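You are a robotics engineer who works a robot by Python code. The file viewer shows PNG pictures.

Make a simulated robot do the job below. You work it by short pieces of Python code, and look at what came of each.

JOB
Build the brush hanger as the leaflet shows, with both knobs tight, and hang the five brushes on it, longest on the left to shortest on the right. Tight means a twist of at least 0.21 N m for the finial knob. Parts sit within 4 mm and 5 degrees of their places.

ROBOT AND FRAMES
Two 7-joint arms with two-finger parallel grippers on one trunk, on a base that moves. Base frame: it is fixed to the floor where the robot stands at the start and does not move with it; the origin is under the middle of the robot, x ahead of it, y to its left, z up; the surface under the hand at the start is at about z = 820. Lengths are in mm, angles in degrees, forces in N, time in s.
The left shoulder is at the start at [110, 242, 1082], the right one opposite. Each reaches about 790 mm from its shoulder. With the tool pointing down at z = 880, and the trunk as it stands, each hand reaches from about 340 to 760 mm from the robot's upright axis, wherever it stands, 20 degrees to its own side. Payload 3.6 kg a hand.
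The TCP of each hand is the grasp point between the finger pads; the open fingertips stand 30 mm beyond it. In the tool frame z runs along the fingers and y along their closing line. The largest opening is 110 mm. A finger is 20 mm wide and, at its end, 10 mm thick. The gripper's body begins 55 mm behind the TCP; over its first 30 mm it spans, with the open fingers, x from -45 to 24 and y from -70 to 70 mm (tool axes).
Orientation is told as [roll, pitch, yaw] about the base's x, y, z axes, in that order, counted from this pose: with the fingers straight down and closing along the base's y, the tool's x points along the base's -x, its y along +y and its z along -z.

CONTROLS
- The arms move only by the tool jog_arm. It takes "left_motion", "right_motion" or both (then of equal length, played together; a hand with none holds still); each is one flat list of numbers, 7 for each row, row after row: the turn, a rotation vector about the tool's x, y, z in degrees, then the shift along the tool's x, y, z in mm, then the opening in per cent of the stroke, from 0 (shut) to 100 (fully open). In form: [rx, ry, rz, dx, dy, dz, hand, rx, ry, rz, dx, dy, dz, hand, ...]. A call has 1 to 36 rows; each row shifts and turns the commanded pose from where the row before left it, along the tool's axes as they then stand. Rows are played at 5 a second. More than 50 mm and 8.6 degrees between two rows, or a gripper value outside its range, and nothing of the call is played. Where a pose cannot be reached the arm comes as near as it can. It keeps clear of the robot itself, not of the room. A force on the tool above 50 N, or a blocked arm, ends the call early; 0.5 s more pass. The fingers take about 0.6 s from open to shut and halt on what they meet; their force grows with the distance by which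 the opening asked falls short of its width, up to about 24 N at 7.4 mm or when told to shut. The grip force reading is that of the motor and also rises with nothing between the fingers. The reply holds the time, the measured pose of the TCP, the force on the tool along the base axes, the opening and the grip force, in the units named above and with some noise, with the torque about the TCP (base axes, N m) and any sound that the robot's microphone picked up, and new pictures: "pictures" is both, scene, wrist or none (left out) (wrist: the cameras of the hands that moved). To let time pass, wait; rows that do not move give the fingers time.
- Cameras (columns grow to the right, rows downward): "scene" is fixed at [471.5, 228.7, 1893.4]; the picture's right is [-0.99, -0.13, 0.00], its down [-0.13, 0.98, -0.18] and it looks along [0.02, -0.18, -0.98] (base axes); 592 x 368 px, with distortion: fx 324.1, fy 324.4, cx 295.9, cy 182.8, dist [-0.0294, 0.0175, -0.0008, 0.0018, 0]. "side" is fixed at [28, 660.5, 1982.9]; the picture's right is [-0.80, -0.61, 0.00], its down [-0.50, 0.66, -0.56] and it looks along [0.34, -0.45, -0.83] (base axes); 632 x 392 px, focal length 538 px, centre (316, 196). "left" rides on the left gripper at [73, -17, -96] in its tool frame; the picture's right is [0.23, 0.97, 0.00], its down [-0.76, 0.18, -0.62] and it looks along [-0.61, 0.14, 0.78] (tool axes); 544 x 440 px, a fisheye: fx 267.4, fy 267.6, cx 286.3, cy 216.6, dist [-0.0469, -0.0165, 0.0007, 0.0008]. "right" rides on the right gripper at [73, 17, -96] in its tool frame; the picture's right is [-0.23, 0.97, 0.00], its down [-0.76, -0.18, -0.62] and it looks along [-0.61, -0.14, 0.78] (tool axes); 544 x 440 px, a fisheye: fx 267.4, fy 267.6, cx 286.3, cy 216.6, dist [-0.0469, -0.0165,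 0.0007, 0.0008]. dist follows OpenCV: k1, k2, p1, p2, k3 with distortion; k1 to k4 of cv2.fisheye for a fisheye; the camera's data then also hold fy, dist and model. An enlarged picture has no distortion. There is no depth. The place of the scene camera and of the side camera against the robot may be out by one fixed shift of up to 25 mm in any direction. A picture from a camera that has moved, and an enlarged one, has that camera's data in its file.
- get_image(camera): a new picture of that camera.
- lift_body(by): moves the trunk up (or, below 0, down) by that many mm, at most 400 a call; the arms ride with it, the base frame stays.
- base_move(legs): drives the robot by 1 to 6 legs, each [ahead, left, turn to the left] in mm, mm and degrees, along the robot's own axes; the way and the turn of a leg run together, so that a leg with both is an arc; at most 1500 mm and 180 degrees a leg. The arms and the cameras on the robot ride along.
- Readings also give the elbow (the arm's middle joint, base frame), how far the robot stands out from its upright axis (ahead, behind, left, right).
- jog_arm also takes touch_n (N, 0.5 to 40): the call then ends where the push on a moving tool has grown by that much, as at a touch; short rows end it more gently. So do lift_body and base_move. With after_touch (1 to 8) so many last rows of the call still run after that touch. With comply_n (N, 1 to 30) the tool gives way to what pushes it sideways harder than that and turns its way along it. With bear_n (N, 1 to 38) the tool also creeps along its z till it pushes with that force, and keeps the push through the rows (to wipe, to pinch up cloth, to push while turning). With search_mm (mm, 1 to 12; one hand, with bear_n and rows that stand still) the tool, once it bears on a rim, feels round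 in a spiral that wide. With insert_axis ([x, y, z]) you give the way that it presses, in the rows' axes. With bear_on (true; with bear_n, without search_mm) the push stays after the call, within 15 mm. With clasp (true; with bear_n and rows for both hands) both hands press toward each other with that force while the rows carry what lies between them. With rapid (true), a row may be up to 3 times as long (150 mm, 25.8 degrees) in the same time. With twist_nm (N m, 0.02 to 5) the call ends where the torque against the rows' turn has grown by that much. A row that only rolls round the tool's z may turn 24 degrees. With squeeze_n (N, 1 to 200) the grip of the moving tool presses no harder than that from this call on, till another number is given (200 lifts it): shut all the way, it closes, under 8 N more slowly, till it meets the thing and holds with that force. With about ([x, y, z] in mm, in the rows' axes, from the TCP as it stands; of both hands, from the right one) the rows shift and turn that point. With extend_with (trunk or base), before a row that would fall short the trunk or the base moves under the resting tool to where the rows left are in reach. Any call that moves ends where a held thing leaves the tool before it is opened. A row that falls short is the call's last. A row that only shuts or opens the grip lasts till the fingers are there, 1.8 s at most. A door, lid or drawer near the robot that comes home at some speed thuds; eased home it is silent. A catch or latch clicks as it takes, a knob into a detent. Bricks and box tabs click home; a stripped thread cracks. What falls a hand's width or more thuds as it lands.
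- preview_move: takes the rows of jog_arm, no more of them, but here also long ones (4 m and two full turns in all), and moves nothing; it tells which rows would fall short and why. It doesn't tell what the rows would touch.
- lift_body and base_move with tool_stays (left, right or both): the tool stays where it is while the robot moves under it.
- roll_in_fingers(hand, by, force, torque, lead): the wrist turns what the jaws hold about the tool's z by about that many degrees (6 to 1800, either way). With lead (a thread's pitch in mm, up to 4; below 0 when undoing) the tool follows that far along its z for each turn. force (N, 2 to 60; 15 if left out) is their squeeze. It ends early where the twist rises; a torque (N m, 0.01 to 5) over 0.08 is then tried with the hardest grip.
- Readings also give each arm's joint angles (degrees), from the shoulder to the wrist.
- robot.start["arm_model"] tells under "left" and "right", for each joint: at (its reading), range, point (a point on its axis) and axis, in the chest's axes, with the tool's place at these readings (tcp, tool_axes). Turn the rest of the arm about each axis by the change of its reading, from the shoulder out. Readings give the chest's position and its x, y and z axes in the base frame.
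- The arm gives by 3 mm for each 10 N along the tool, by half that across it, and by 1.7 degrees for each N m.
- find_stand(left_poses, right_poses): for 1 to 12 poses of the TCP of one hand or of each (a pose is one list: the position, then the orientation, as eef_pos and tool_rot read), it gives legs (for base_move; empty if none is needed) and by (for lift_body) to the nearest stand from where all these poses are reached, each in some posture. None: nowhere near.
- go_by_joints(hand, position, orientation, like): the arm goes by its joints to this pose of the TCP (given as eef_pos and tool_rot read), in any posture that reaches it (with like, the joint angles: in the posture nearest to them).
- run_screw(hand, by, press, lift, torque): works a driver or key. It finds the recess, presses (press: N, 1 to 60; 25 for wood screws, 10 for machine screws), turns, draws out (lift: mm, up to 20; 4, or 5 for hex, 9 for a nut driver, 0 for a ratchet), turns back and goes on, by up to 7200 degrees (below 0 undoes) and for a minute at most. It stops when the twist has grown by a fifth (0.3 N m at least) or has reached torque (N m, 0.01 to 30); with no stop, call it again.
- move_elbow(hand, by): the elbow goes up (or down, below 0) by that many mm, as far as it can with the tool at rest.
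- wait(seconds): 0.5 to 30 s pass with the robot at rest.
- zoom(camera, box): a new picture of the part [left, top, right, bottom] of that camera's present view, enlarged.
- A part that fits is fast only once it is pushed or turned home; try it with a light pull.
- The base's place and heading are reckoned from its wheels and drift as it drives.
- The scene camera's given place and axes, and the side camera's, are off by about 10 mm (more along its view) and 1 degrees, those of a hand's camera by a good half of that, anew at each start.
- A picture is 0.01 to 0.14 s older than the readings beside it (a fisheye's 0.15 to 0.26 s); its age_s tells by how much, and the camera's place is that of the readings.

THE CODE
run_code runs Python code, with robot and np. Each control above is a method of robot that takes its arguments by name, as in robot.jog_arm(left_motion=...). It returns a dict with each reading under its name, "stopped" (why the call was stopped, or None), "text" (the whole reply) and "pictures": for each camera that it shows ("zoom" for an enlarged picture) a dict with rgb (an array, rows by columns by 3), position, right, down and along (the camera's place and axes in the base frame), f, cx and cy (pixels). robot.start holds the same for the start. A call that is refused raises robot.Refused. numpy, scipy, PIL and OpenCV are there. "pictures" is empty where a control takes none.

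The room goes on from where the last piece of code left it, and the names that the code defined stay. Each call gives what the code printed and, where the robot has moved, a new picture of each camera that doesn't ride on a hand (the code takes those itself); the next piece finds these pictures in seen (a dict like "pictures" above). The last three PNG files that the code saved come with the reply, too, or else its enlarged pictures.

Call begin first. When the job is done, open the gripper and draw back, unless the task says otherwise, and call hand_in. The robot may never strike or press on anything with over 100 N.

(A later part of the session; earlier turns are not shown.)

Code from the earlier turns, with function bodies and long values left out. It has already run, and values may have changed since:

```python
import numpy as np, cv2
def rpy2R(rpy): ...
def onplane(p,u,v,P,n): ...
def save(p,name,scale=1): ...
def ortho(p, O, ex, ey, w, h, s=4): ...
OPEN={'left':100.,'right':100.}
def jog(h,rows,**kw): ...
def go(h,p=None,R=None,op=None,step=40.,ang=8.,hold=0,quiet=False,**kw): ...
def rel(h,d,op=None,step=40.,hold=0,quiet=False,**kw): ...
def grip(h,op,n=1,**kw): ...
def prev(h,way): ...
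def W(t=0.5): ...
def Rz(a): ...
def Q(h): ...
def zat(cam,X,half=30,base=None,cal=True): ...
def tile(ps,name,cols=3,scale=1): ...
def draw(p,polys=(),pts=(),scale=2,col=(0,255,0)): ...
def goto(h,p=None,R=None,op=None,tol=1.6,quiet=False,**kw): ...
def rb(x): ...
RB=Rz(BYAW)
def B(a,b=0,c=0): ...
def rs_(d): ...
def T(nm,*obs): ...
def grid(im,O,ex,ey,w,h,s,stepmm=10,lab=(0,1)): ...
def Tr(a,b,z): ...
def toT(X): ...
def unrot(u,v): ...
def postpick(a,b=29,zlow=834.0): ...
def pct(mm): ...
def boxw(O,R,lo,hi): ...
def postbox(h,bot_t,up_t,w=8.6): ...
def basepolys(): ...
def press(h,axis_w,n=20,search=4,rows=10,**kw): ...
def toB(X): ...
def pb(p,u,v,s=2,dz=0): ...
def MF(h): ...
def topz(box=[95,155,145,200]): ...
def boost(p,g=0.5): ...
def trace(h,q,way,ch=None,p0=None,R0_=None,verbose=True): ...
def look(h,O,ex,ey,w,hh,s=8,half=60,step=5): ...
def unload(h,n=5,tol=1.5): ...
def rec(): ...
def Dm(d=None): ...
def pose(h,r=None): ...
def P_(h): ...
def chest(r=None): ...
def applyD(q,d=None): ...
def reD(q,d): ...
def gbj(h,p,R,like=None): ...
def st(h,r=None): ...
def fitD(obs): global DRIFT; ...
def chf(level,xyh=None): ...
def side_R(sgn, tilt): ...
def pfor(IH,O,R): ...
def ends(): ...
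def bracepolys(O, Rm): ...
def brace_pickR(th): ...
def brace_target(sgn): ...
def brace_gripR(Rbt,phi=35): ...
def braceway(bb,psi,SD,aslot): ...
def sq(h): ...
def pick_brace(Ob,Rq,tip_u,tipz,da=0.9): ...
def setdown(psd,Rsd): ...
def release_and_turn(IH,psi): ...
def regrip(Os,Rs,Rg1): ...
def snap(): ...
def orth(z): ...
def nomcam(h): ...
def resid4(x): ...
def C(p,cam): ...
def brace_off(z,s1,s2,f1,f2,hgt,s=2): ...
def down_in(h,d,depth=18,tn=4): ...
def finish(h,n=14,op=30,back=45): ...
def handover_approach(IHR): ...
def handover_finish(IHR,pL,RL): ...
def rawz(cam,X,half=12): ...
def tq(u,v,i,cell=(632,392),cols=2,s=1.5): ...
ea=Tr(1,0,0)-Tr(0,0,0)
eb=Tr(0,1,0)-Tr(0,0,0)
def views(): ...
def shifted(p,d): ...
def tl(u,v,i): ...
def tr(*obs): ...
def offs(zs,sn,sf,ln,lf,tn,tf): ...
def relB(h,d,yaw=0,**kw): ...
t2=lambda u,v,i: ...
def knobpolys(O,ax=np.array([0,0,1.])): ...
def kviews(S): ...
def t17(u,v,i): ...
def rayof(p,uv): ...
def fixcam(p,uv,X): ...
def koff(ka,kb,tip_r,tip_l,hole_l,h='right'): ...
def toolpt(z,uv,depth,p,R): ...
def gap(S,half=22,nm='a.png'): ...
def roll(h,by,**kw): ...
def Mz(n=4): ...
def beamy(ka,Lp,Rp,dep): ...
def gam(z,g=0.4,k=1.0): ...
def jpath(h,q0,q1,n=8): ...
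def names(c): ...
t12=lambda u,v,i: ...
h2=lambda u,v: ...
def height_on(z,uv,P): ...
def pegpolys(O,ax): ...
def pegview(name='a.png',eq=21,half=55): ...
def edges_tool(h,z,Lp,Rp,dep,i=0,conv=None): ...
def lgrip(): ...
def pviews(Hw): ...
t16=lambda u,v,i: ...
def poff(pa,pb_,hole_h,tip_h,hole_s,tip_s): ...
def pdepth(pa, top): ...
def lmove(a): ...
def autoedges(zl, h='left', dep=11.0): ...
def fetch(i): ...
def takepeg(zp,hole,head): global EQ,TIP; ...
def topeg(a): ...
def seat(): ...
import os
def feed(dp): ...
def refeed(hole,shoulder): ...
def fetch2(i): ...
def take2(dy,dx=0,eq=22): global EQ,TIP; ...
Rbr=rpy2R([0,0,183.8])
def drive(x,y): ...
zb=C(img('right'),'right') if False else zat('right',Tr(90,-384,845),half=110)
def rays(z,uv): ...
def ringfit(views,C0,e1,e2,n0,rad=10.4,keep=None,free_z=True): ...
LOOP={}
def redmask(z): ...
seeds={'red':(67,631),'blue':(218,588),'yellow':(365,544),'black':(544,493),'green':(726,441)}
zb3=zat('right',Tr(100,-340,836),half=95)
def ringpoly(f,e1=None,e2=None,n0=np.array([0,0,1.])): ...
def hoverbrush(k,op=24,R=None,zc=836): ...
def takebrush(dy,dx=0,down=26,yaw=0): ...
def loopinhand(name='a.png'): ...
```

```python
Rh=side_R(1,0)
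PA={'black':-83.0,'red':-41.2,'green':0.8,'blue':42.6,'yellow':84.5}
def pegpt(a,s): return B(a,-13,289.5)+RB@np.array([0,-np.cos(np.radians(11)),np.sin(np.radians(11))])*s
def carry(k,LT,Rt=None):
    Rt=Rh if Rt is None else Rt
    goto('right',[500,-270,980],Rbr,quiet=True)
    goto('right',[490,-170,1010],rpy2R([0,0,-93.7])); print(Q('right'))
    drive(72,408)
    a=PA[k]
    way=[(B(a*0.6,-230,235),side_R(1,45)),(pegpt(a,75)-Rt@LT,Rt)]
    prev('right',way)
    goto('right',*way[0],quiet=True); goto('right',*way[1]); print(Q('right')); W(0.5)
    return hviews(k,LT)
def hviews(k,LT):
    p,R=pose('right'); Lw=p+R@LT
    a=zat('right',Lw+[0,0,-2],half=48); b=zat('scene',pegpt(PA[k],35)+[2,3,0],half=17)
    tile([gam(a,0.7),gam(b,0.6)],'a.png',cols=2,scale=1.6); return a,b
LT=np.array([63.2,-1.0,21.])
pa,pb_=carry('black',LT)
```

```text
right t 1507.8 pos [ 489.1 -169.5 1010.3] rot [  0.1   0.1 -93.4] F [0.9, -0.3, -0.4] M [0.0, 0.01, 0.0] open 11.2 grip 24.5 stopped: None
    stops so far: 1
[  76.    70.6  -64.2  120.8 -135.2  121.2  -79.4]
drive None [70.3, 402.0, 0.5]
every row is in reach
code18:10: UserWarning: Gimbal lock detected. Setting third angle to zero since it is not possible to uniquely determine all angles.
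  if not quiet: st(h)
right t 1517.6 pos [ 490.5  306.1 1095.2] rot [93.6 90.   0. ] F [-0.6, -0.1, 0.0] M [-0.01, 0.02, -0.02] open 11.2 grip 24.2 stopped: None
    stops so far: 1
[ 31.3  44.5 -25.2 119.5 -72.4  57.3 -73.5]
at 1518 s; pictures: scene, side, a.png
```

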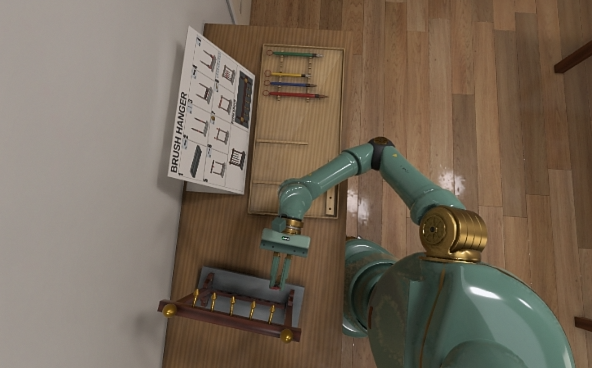

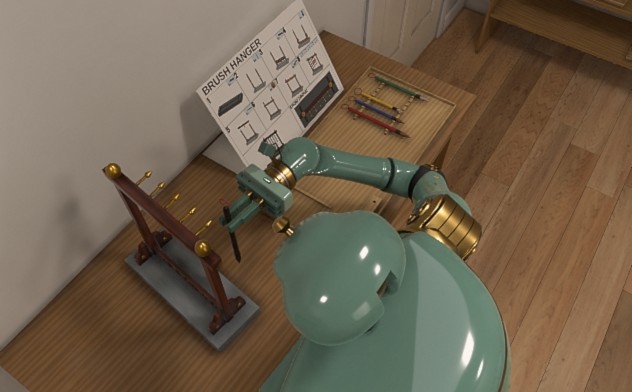

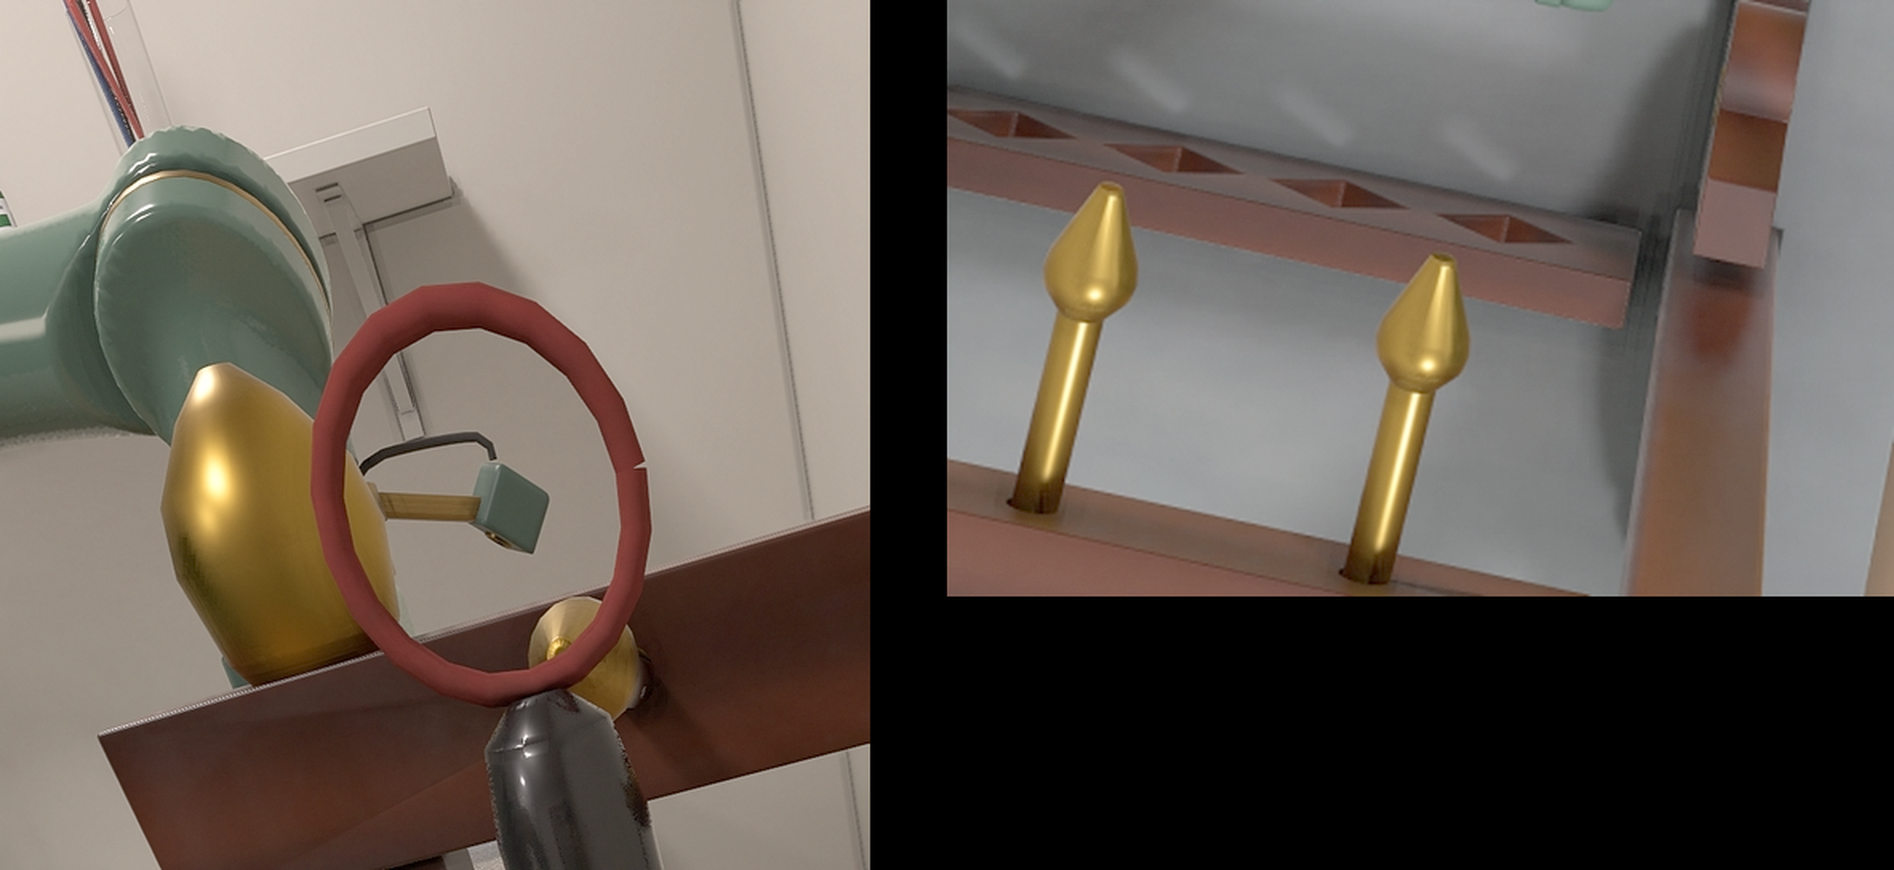

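```python
import warnings; warnings.filterwarnings('ignore')
def apexoff(pa,uv,k,LT):
    p,R=pose('right'); Ap=pegpt(PA[k],40.5)
    X=onplane(pa,*t16(*uv,0),Ap,RB[:,1]); Lw=p+R@LT
    d=RB.T@(X-Lw); print('apex B',toB(X).round(1),'apex-loop',d.round(1)); return d
d=apexoff(pa,(560,652),'black',LT)
rel('right',RB@(d+np.array([0,-10,1.9])),step=10,touch_n=3); W(0.5)
pa,pb_=hviews('black',LT)
```

```text
apex B [-86.2 -52.8 294.4] apex-loop [ -2.2  36.3 -10.8]
right t 1519.6 pos [ 489.4  334.2 1086. ] rot [85.3 89.9 -8.1] F [0.3, 0.4, 0.1] M [-0.02, -0.01, 0.03] open 11.2 grip 24.5 stopped: None
    stops so far: 1
at 1520 s; pictures: scene, side, a.png
```

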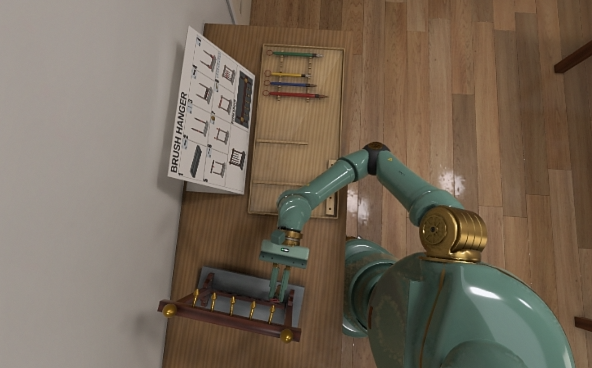

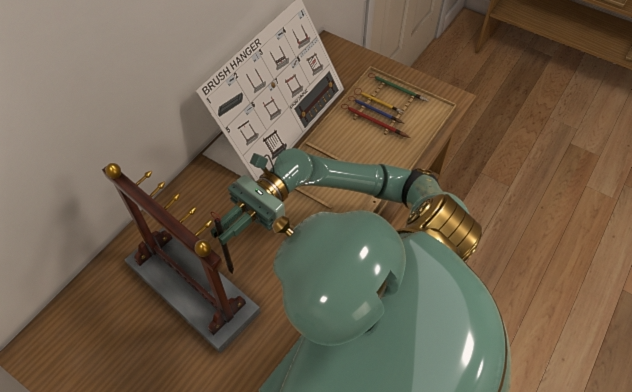

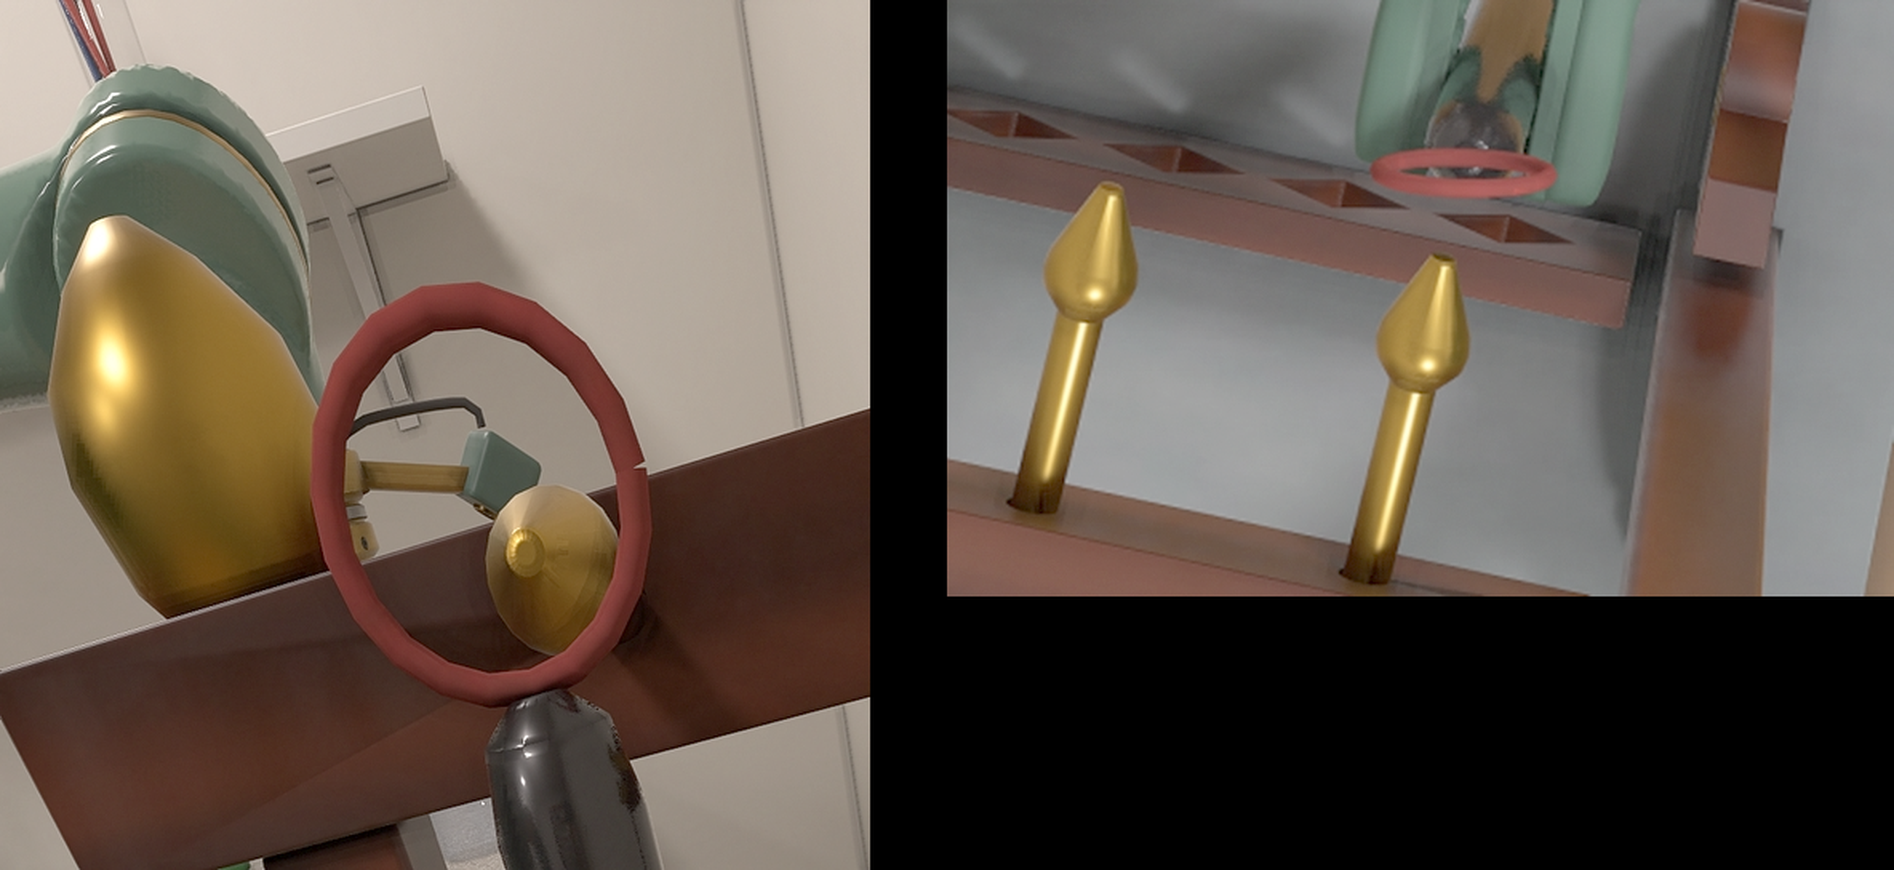

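```python
def loff(pa,pb_,loop_h,apex_h,loop_s,apex_s,LT):
    p,R=pose('right')
    Lt=toolpt(pa,t16(*loop_h,0),LT[2],p,R); Lw=p+R@Lt
    sc2,sh=fixcam(pb_,t16(*loop_s,1),Lw)
    X,res=tr((pa,t16(*apex_h,0)),(sc2,t16(*apex_s,1)))
    d=RB.T@(X-Lw); print('loop in tool',Lt.round(1),'apex-loop (B)',d.round(1),'res',np.round(res,2)); return d,Lt
pd=np.array([0,np.cos(np.radians(11)),-np.sin(np.radians(11))])
def thread(d,Lt,yaw=0,s_end=12.5):
    p,R=pose('right'); op=OPEN['right']
    m=R.T@(RB@(d-pd*5)); rv=R.T@np.array([0,0,yaw]); n=max(2,int(abs(yaw)/4)+1)
    jog('right',[list(rv/n)+list(m/n)+[op]]*n+[[0,0,0,0,0,0,op]],about=[float(v) for v in Lt],touch_n=3); W(0.5)
    p,R=pose('right'); L=5+40.5-s_end; n=12
    m=R.T@(RB@pd)*L/n
    r=jog('right',[[0,0,0]+list(m)+[op]]*n,touch_n=2); W(0.5); print(r['stopped'],MF('right'))
    return r
d,Lt=loff(pa,pb_,(481,497),(523,551),(1464,174),(1442,256),LT)
r=thread(d,Lt,yaw=-9)
pa,pb_=hviews('black',LT)
```

```text
loop in tool [64.  -0.9 21. ] apex-loop (B) [ 0.6 10.5 -3.4] res [0.17 0.17]
None [ 0.06  0.17 -0.26]
at 1525 s; pictures: scene, side, a.png
```

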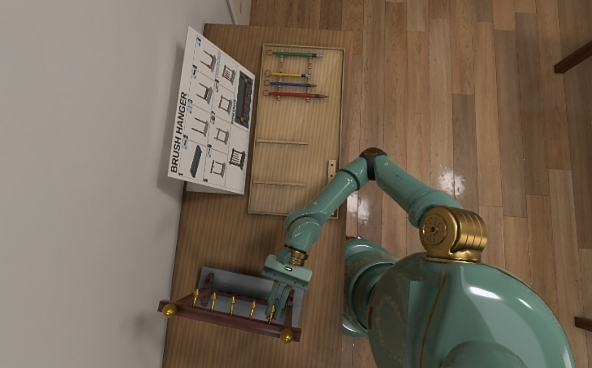

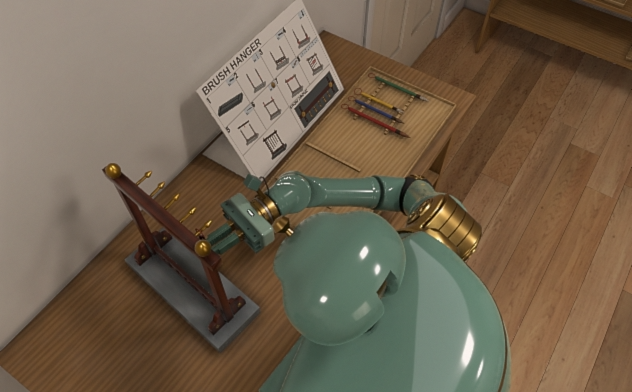

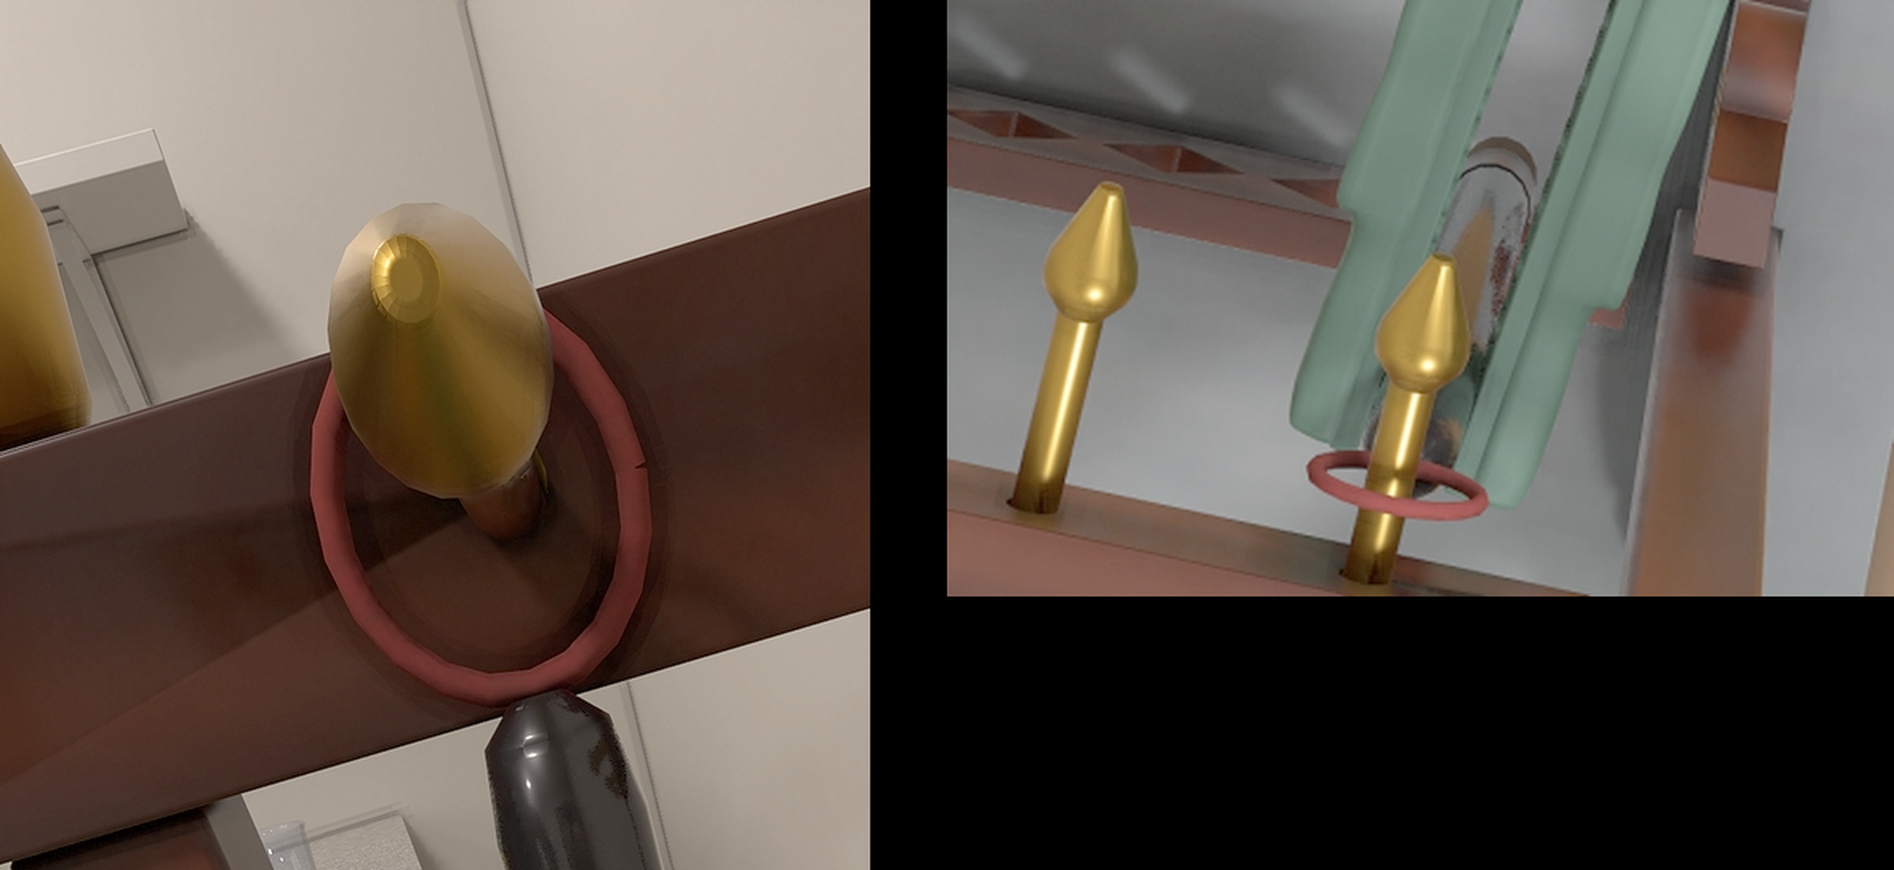

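```python
def hang(k,LT,maxd=8):
    p,R=pose('right'); m=R.T@np.array([0,0,-0.7]); z0_=p[2]
    r=jog('right',[[0,0,0]+list(m)+[0]]*int(maxd/0.7),touch_n=1.5); W(0.5); print('lowered',(z0_-P_('right')[2]).round(1),r['stopped'],MF('right'))
    a0,b0=hviews(k,LT)
    grip('right',pct(18),n=3); grip('right',pct(25),n=2); W(1.0)
    p,R=pose('right')
    jog('right',[[0,0,0,0,0,-8,OPEN['right']]]*6,touch_n=3); W(1.0)
    a=zat('right',pegpt(PA[k],12)+[0,0,-20],half=90); b=zat('scene',pegpt(PA[k],20)+[2,3,0],half=17)
    tile([gam(a0,0.7),gam(b0,0.6),gam(a,0.7),gam(b,0.6)],'a.png',cols=2,scale=1.2)
hang('black',LT)
```

```text
lowered 1.7 stopped in row 9 (right hand): the force on the tool changed by as much as was asked; the commanded pose now lies on the row's line, as far along as the tool got [0.46 0.21 0.62]
right t 1529.3 pos [ 490.   371.  1074.7] rot [ -65.5   89.8 -167.9] F [-0.4, 0.1, -0.4] M [0.0, -0.02, 0.03] open 18.1 grip 0.0 stopped: None
    stops so far: 1
right t 1530.1 pos [ 490.3  370.9 1075.2] rot [ -62.2   89.7 -164.5] F [0.5, -0.4, -0.3] M [0.01, 0.03, 0.04] open 25.1 grip 0.1 stopped: None
    stops so far: 1
at 1534 s; pictures: scene, side, a.png
```

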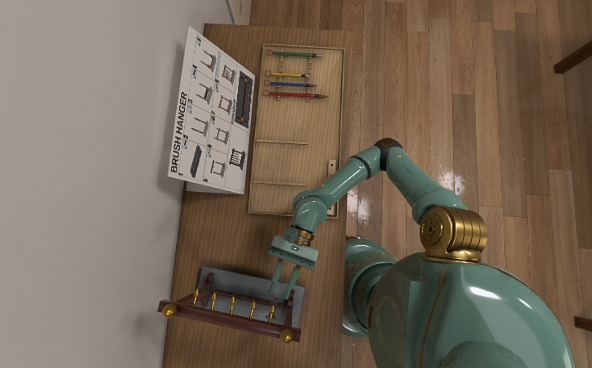

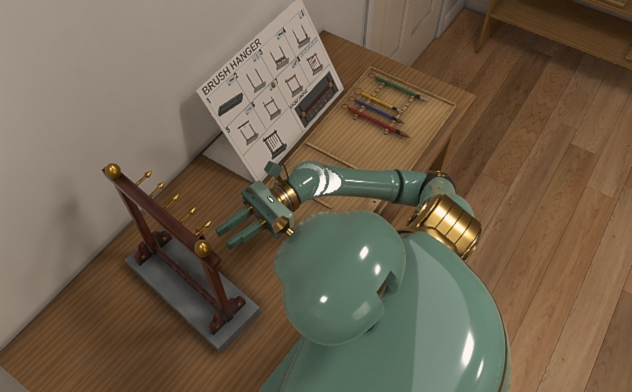

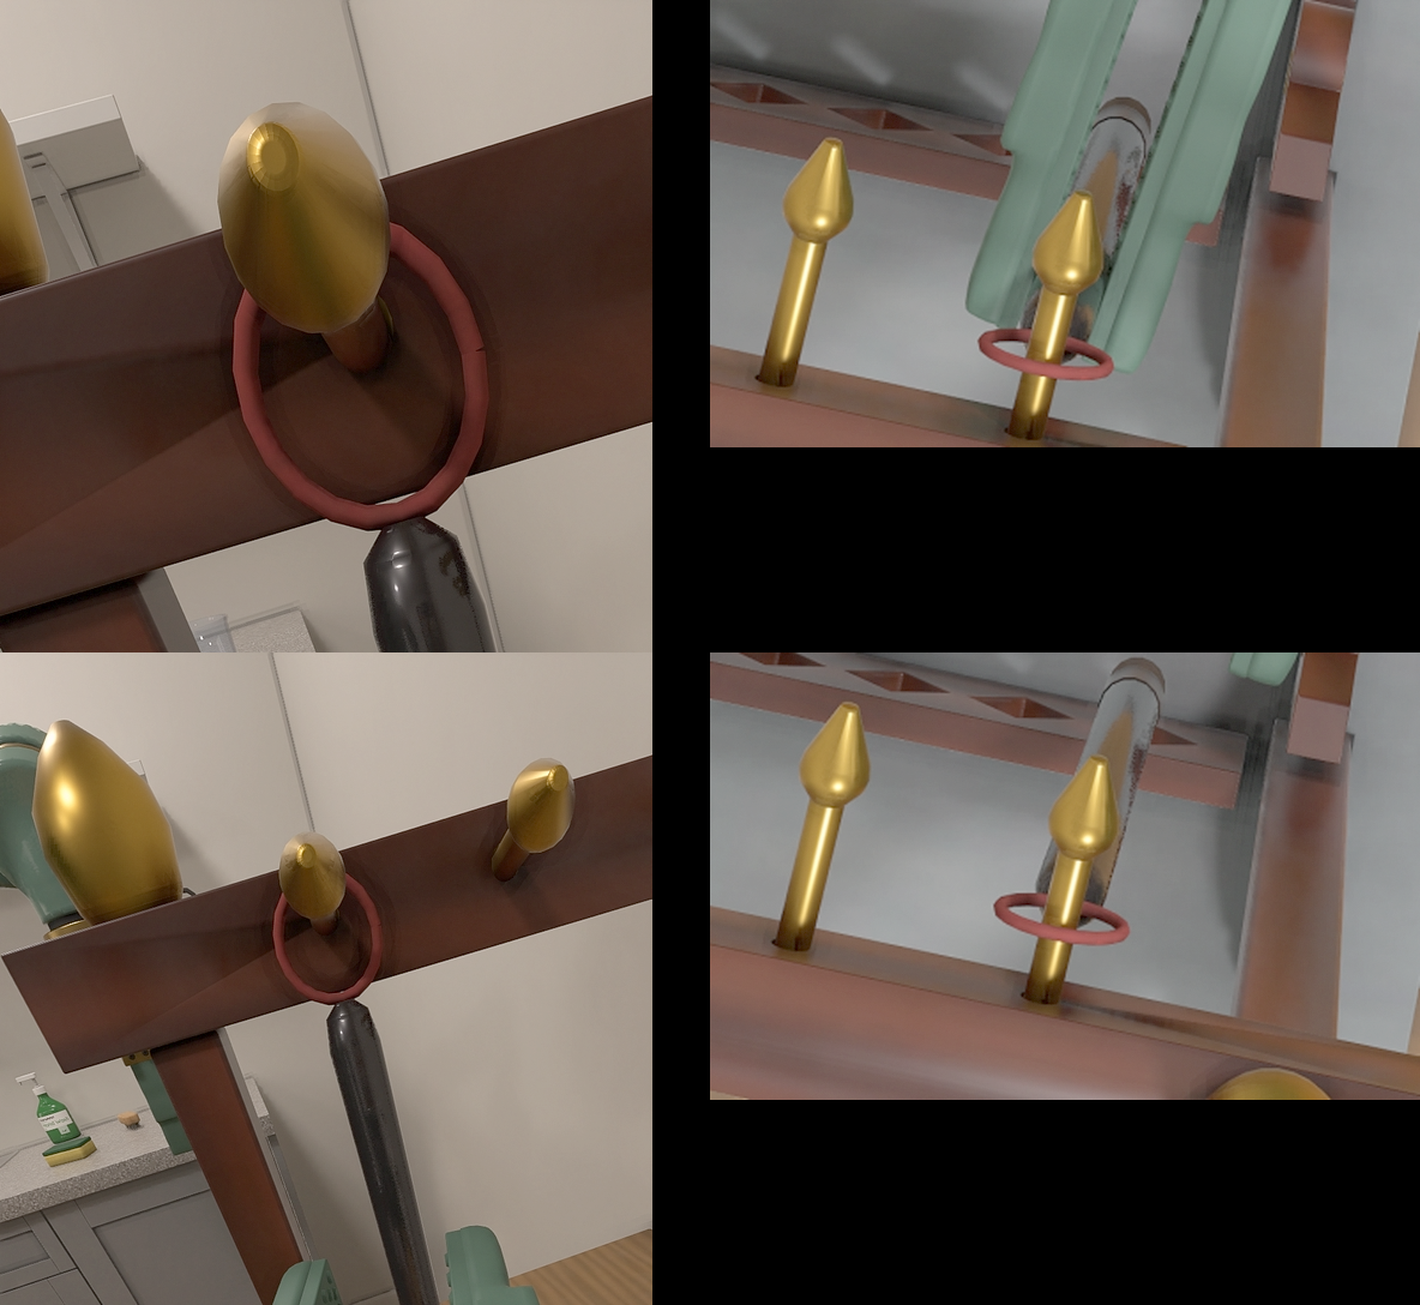

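```python
def back(k,R=None,op=23,zc=835):
    a=toB(P_('right'))[0]
    goto('right',B(a*0.6,-230,235),side_R(1,45),quiet=True)
    goto('right',[480,80,1010],rpy2R([0,0,-93.7])); print(Q('right'))
    drive(80,160)
    goto('right',[510,-250,980],Rbr); print(Q('right'))
    return hoverbrush(k,op=op,R=R,zc=zc)
z=back('red')
```

```text
right t 1540.8 pos [ 478.6   80.5 1010.3] rot [  0.    0.  -93.5] F [-0.1, -0.5, 0.1] M [-0.03, -0.02, -0.01] open 25.1 grip 0.1 stopped: None
    stops so far: 1
[  77.2   69.8  -65.4  121.5 -134.8  121.2  -77.7]
drive None [83.3, 167.1, 0.4]
right t 1546.7 pos [ 510.3 -250.5  980.2] rot [   0.    -0.1 -176.1] F [0.6, 0.2, 0.1] M [0.0, 0.0, -0.04] open 25.1 grip 0.0 stopped: None
    stops so far: 1
[  63.6   75.3  -55.3  108.5 -135.5  115.2  -11.5]
right t 1550.6 pos [ 565.2 -261.6  882. ] rot [   0.    -0.2 -176.3] F [0.6, -0.2, 0.7] M [0.01, 0.01, 0.01] open 22.6 grip 0.1 stopped: None
    stops so far: 1
at 1551 s; pictures: scene, side, a.png
```

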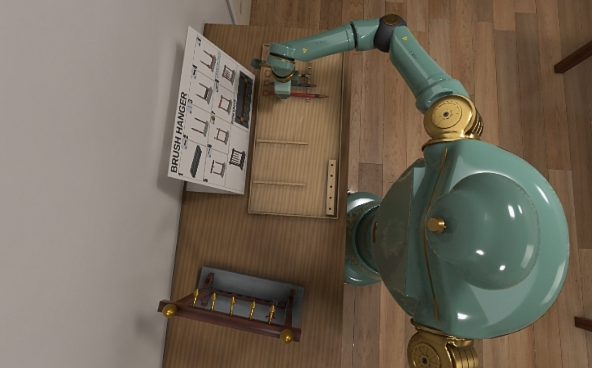

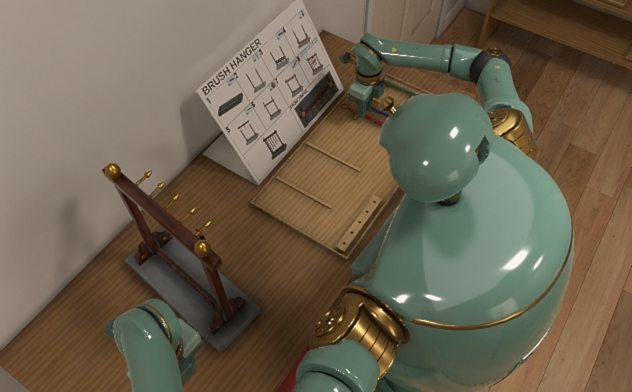

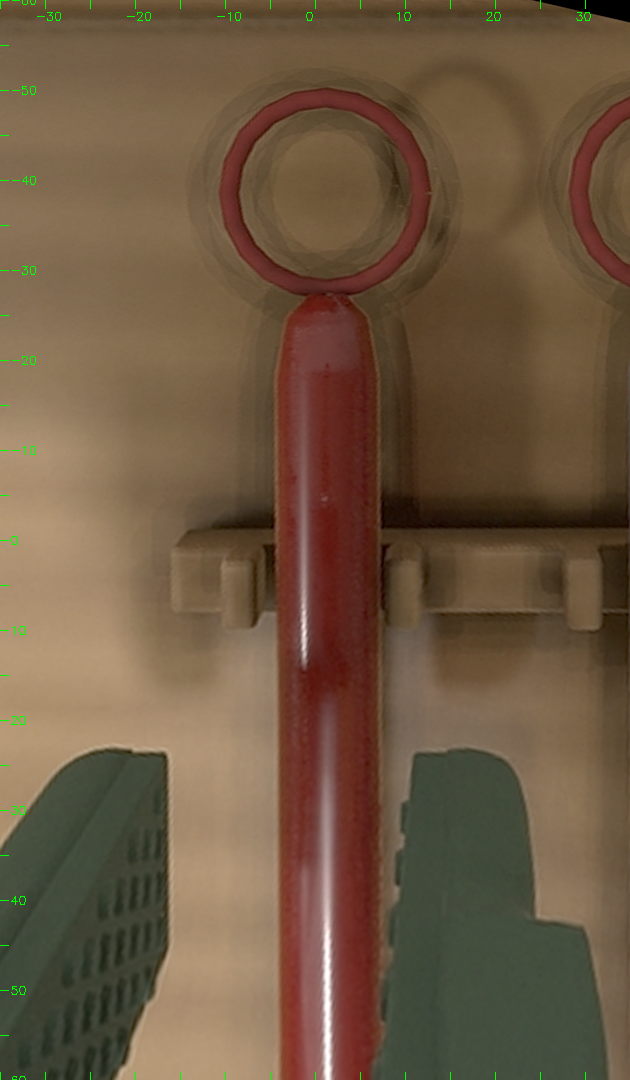

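```python
z=takebrush(1.5,down=25.5)
if z is not None:
    os.replace('a.png','b.png')
    LT=np.array([63.8,-0.8,22.])
    pa,pb_=carry('red',LT,Rz(-8)@side_R(1,1.5))
```

```text
right t 1554.0 pos [ 562.8 -261.7  854.7] rot [  -0.1    0.4 -175.8] F [0.3, 0.0, 0.0] M [0.01, 0.01, -0.01] open 22.6 grip 0.0 stopped: None
    stops so far: 1
None
right t 1555.3 pos [ 563.8 -262.4  855.2] rot [  -0.1    0.3 -175.8] F [1.3, -0.2, 0.8] M [0.01, 0.07, -0.01] open 10.6 grip 10.7 stopped: None
    stops so far: 1
right t 1556.5 pos [ 563.4 -262.5  855.2] rot [  -0.1    0.3 -175.8] F [0.1, -0.6, 0.5] M [-0.01, -0.03, 0.02] open 10.2 grip 22.2 stopped: None
    stops so far: 1
[-0.18  0.14  0.26]
None
right t 1559.8 pos [ 552.1 -261.7  949.5] rot [  -0.1    0.3 -175.8] F [0.6, 0.3, 0.0] M [-0.03, 0.0, 0.02] open 10.2 grip 22.1 stopped: None
    stops so far: 1
right t 1566.7 pos [ 490.6 -171.3 1009.5] rot [ -0.1   0.2 -93.6] F [1.0, 0.0, -0.1] M [0.02, -0.03, 0.0] open 10.2 grip 21.6 stopped: None
    stops so far: 1
[  76.    71.   -64.4  120.2 -134.8  120.9  -80.2]
drive None [72.5, 410.6, 0.3]
every row is in reach
right t 1574.7 pos [ 531.   303.4 1092.9] rot [  7.   88.4 -94.6] F [-1.0, -0.5, 0.1] M [-0.02, -0.01, -0.01] open 10.2 grip 21.8 stopped: None
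    stops so far: 1
[ 33.   41.8 -24.3 116.2 -80.1  54.3 -67. ]
at 1575 s; pictures: scene, side, b.png, a.png
```

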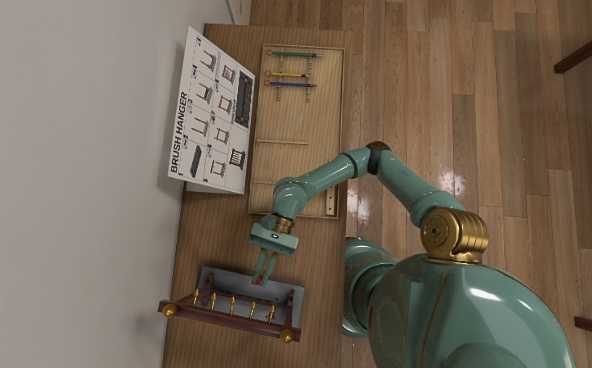

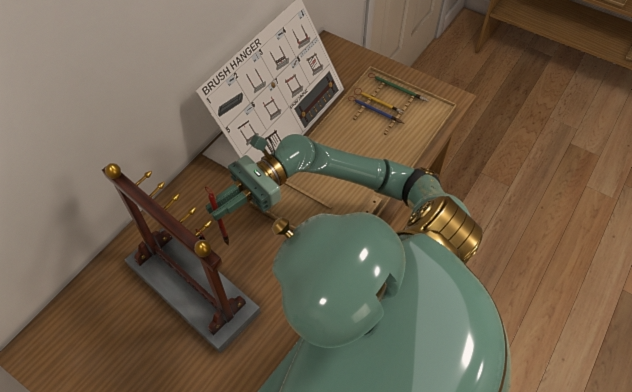

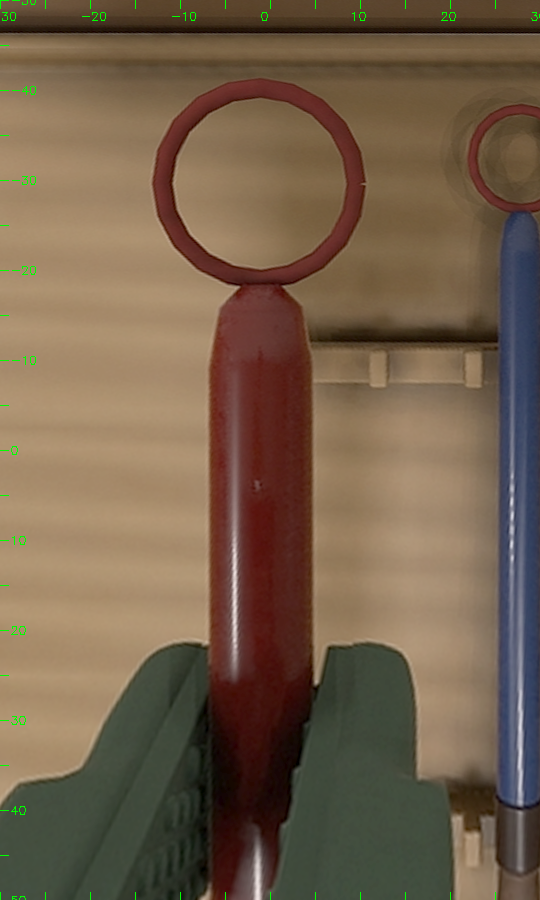

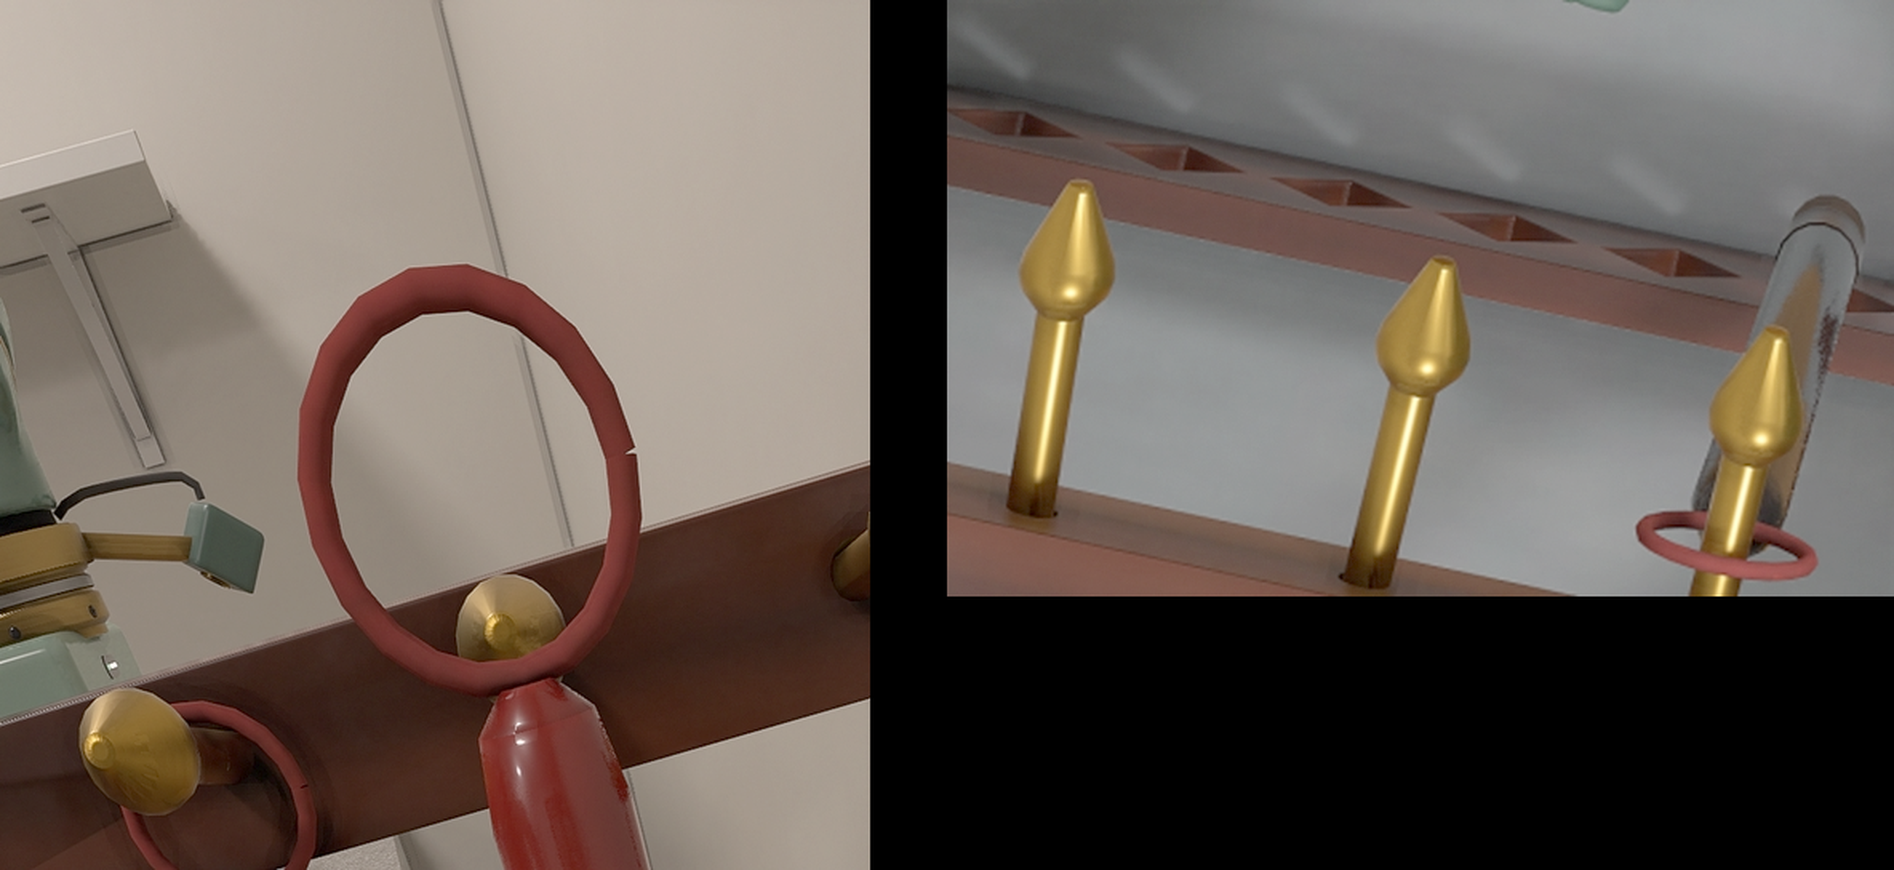

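```python
LT=np.array([64.8,-1.1,20.5])
d=apexoff(pa,(497,629),'red',LT)
rel('right',RB@(d+np.array([0,-10,1.5])),step=10,touch_n=3); W(0.5)
pa,pb_=hviews('red',LT)
```

```text
apex B [-42.3 -52.8 294.6] apex-loop [-1.7 34.9 -9.5]
right t 1576.7 pos [ 530.2  329.3 1085.3] rot [  6.5  88.4 -95. ] F [-0.1, 0.6, -1.0] M [0.01, 0.03, -0.03] open 10.2 grip 21.6 stopped: None
    stops so far: 1
at 1577 s; pictures: scene, side, a.png
```

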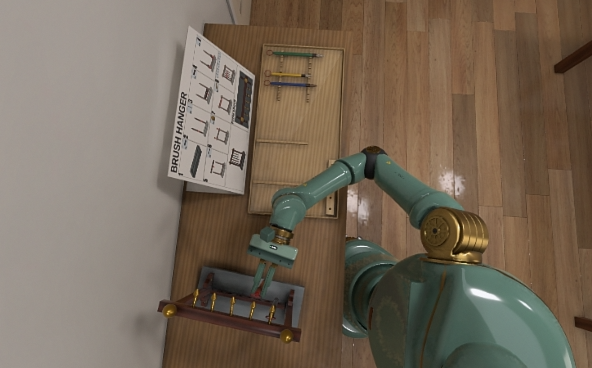

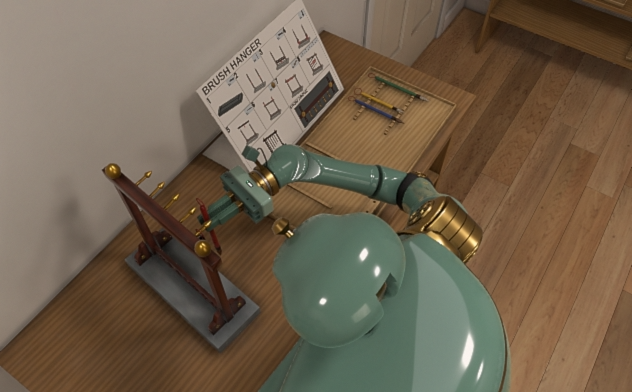

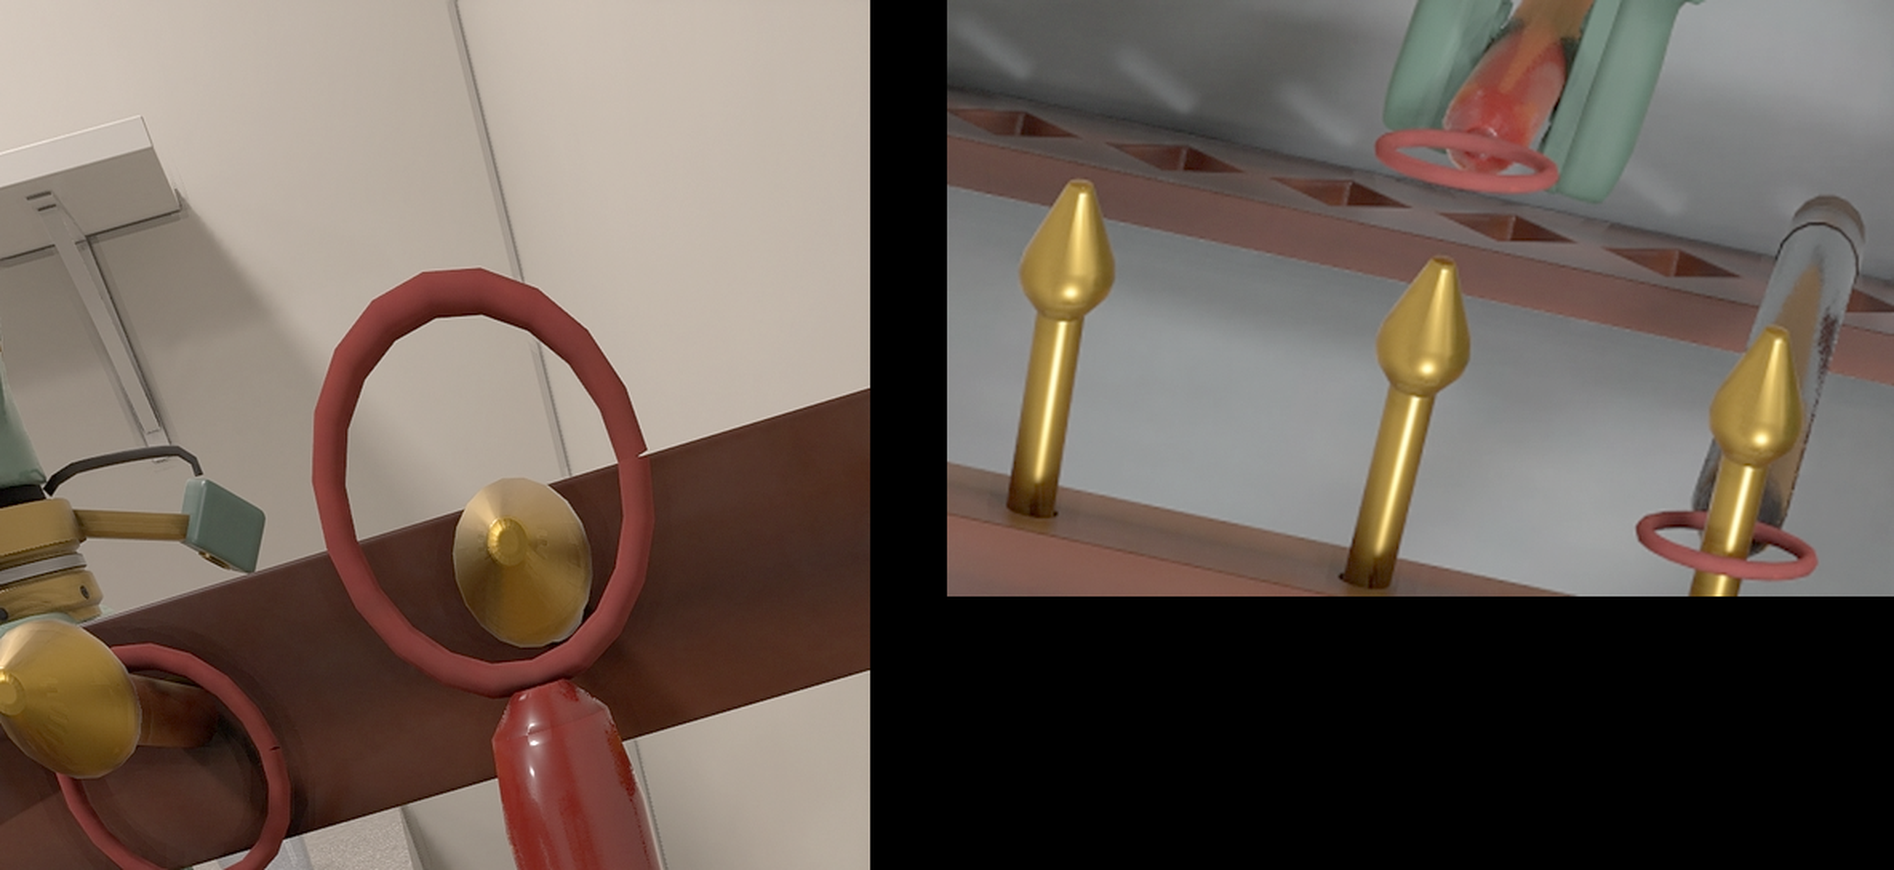

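```python
d,Lt=loff(pa,pb_,(484,484),(505,541),(1467,161),(1443,259),LT)
r=thread(d,Lt,yaw=-2.5)
pa,pb_=hviews('red',LT)
```

```text
loop in tool [65.5 -0.9 20.5] apex-loop (B) [ 0.4 12.4 -3.3] res [0.22 0.22]
None [-0.05  0.03 -0.28]
at 1582 s; pictures: scene, side, a.png
```

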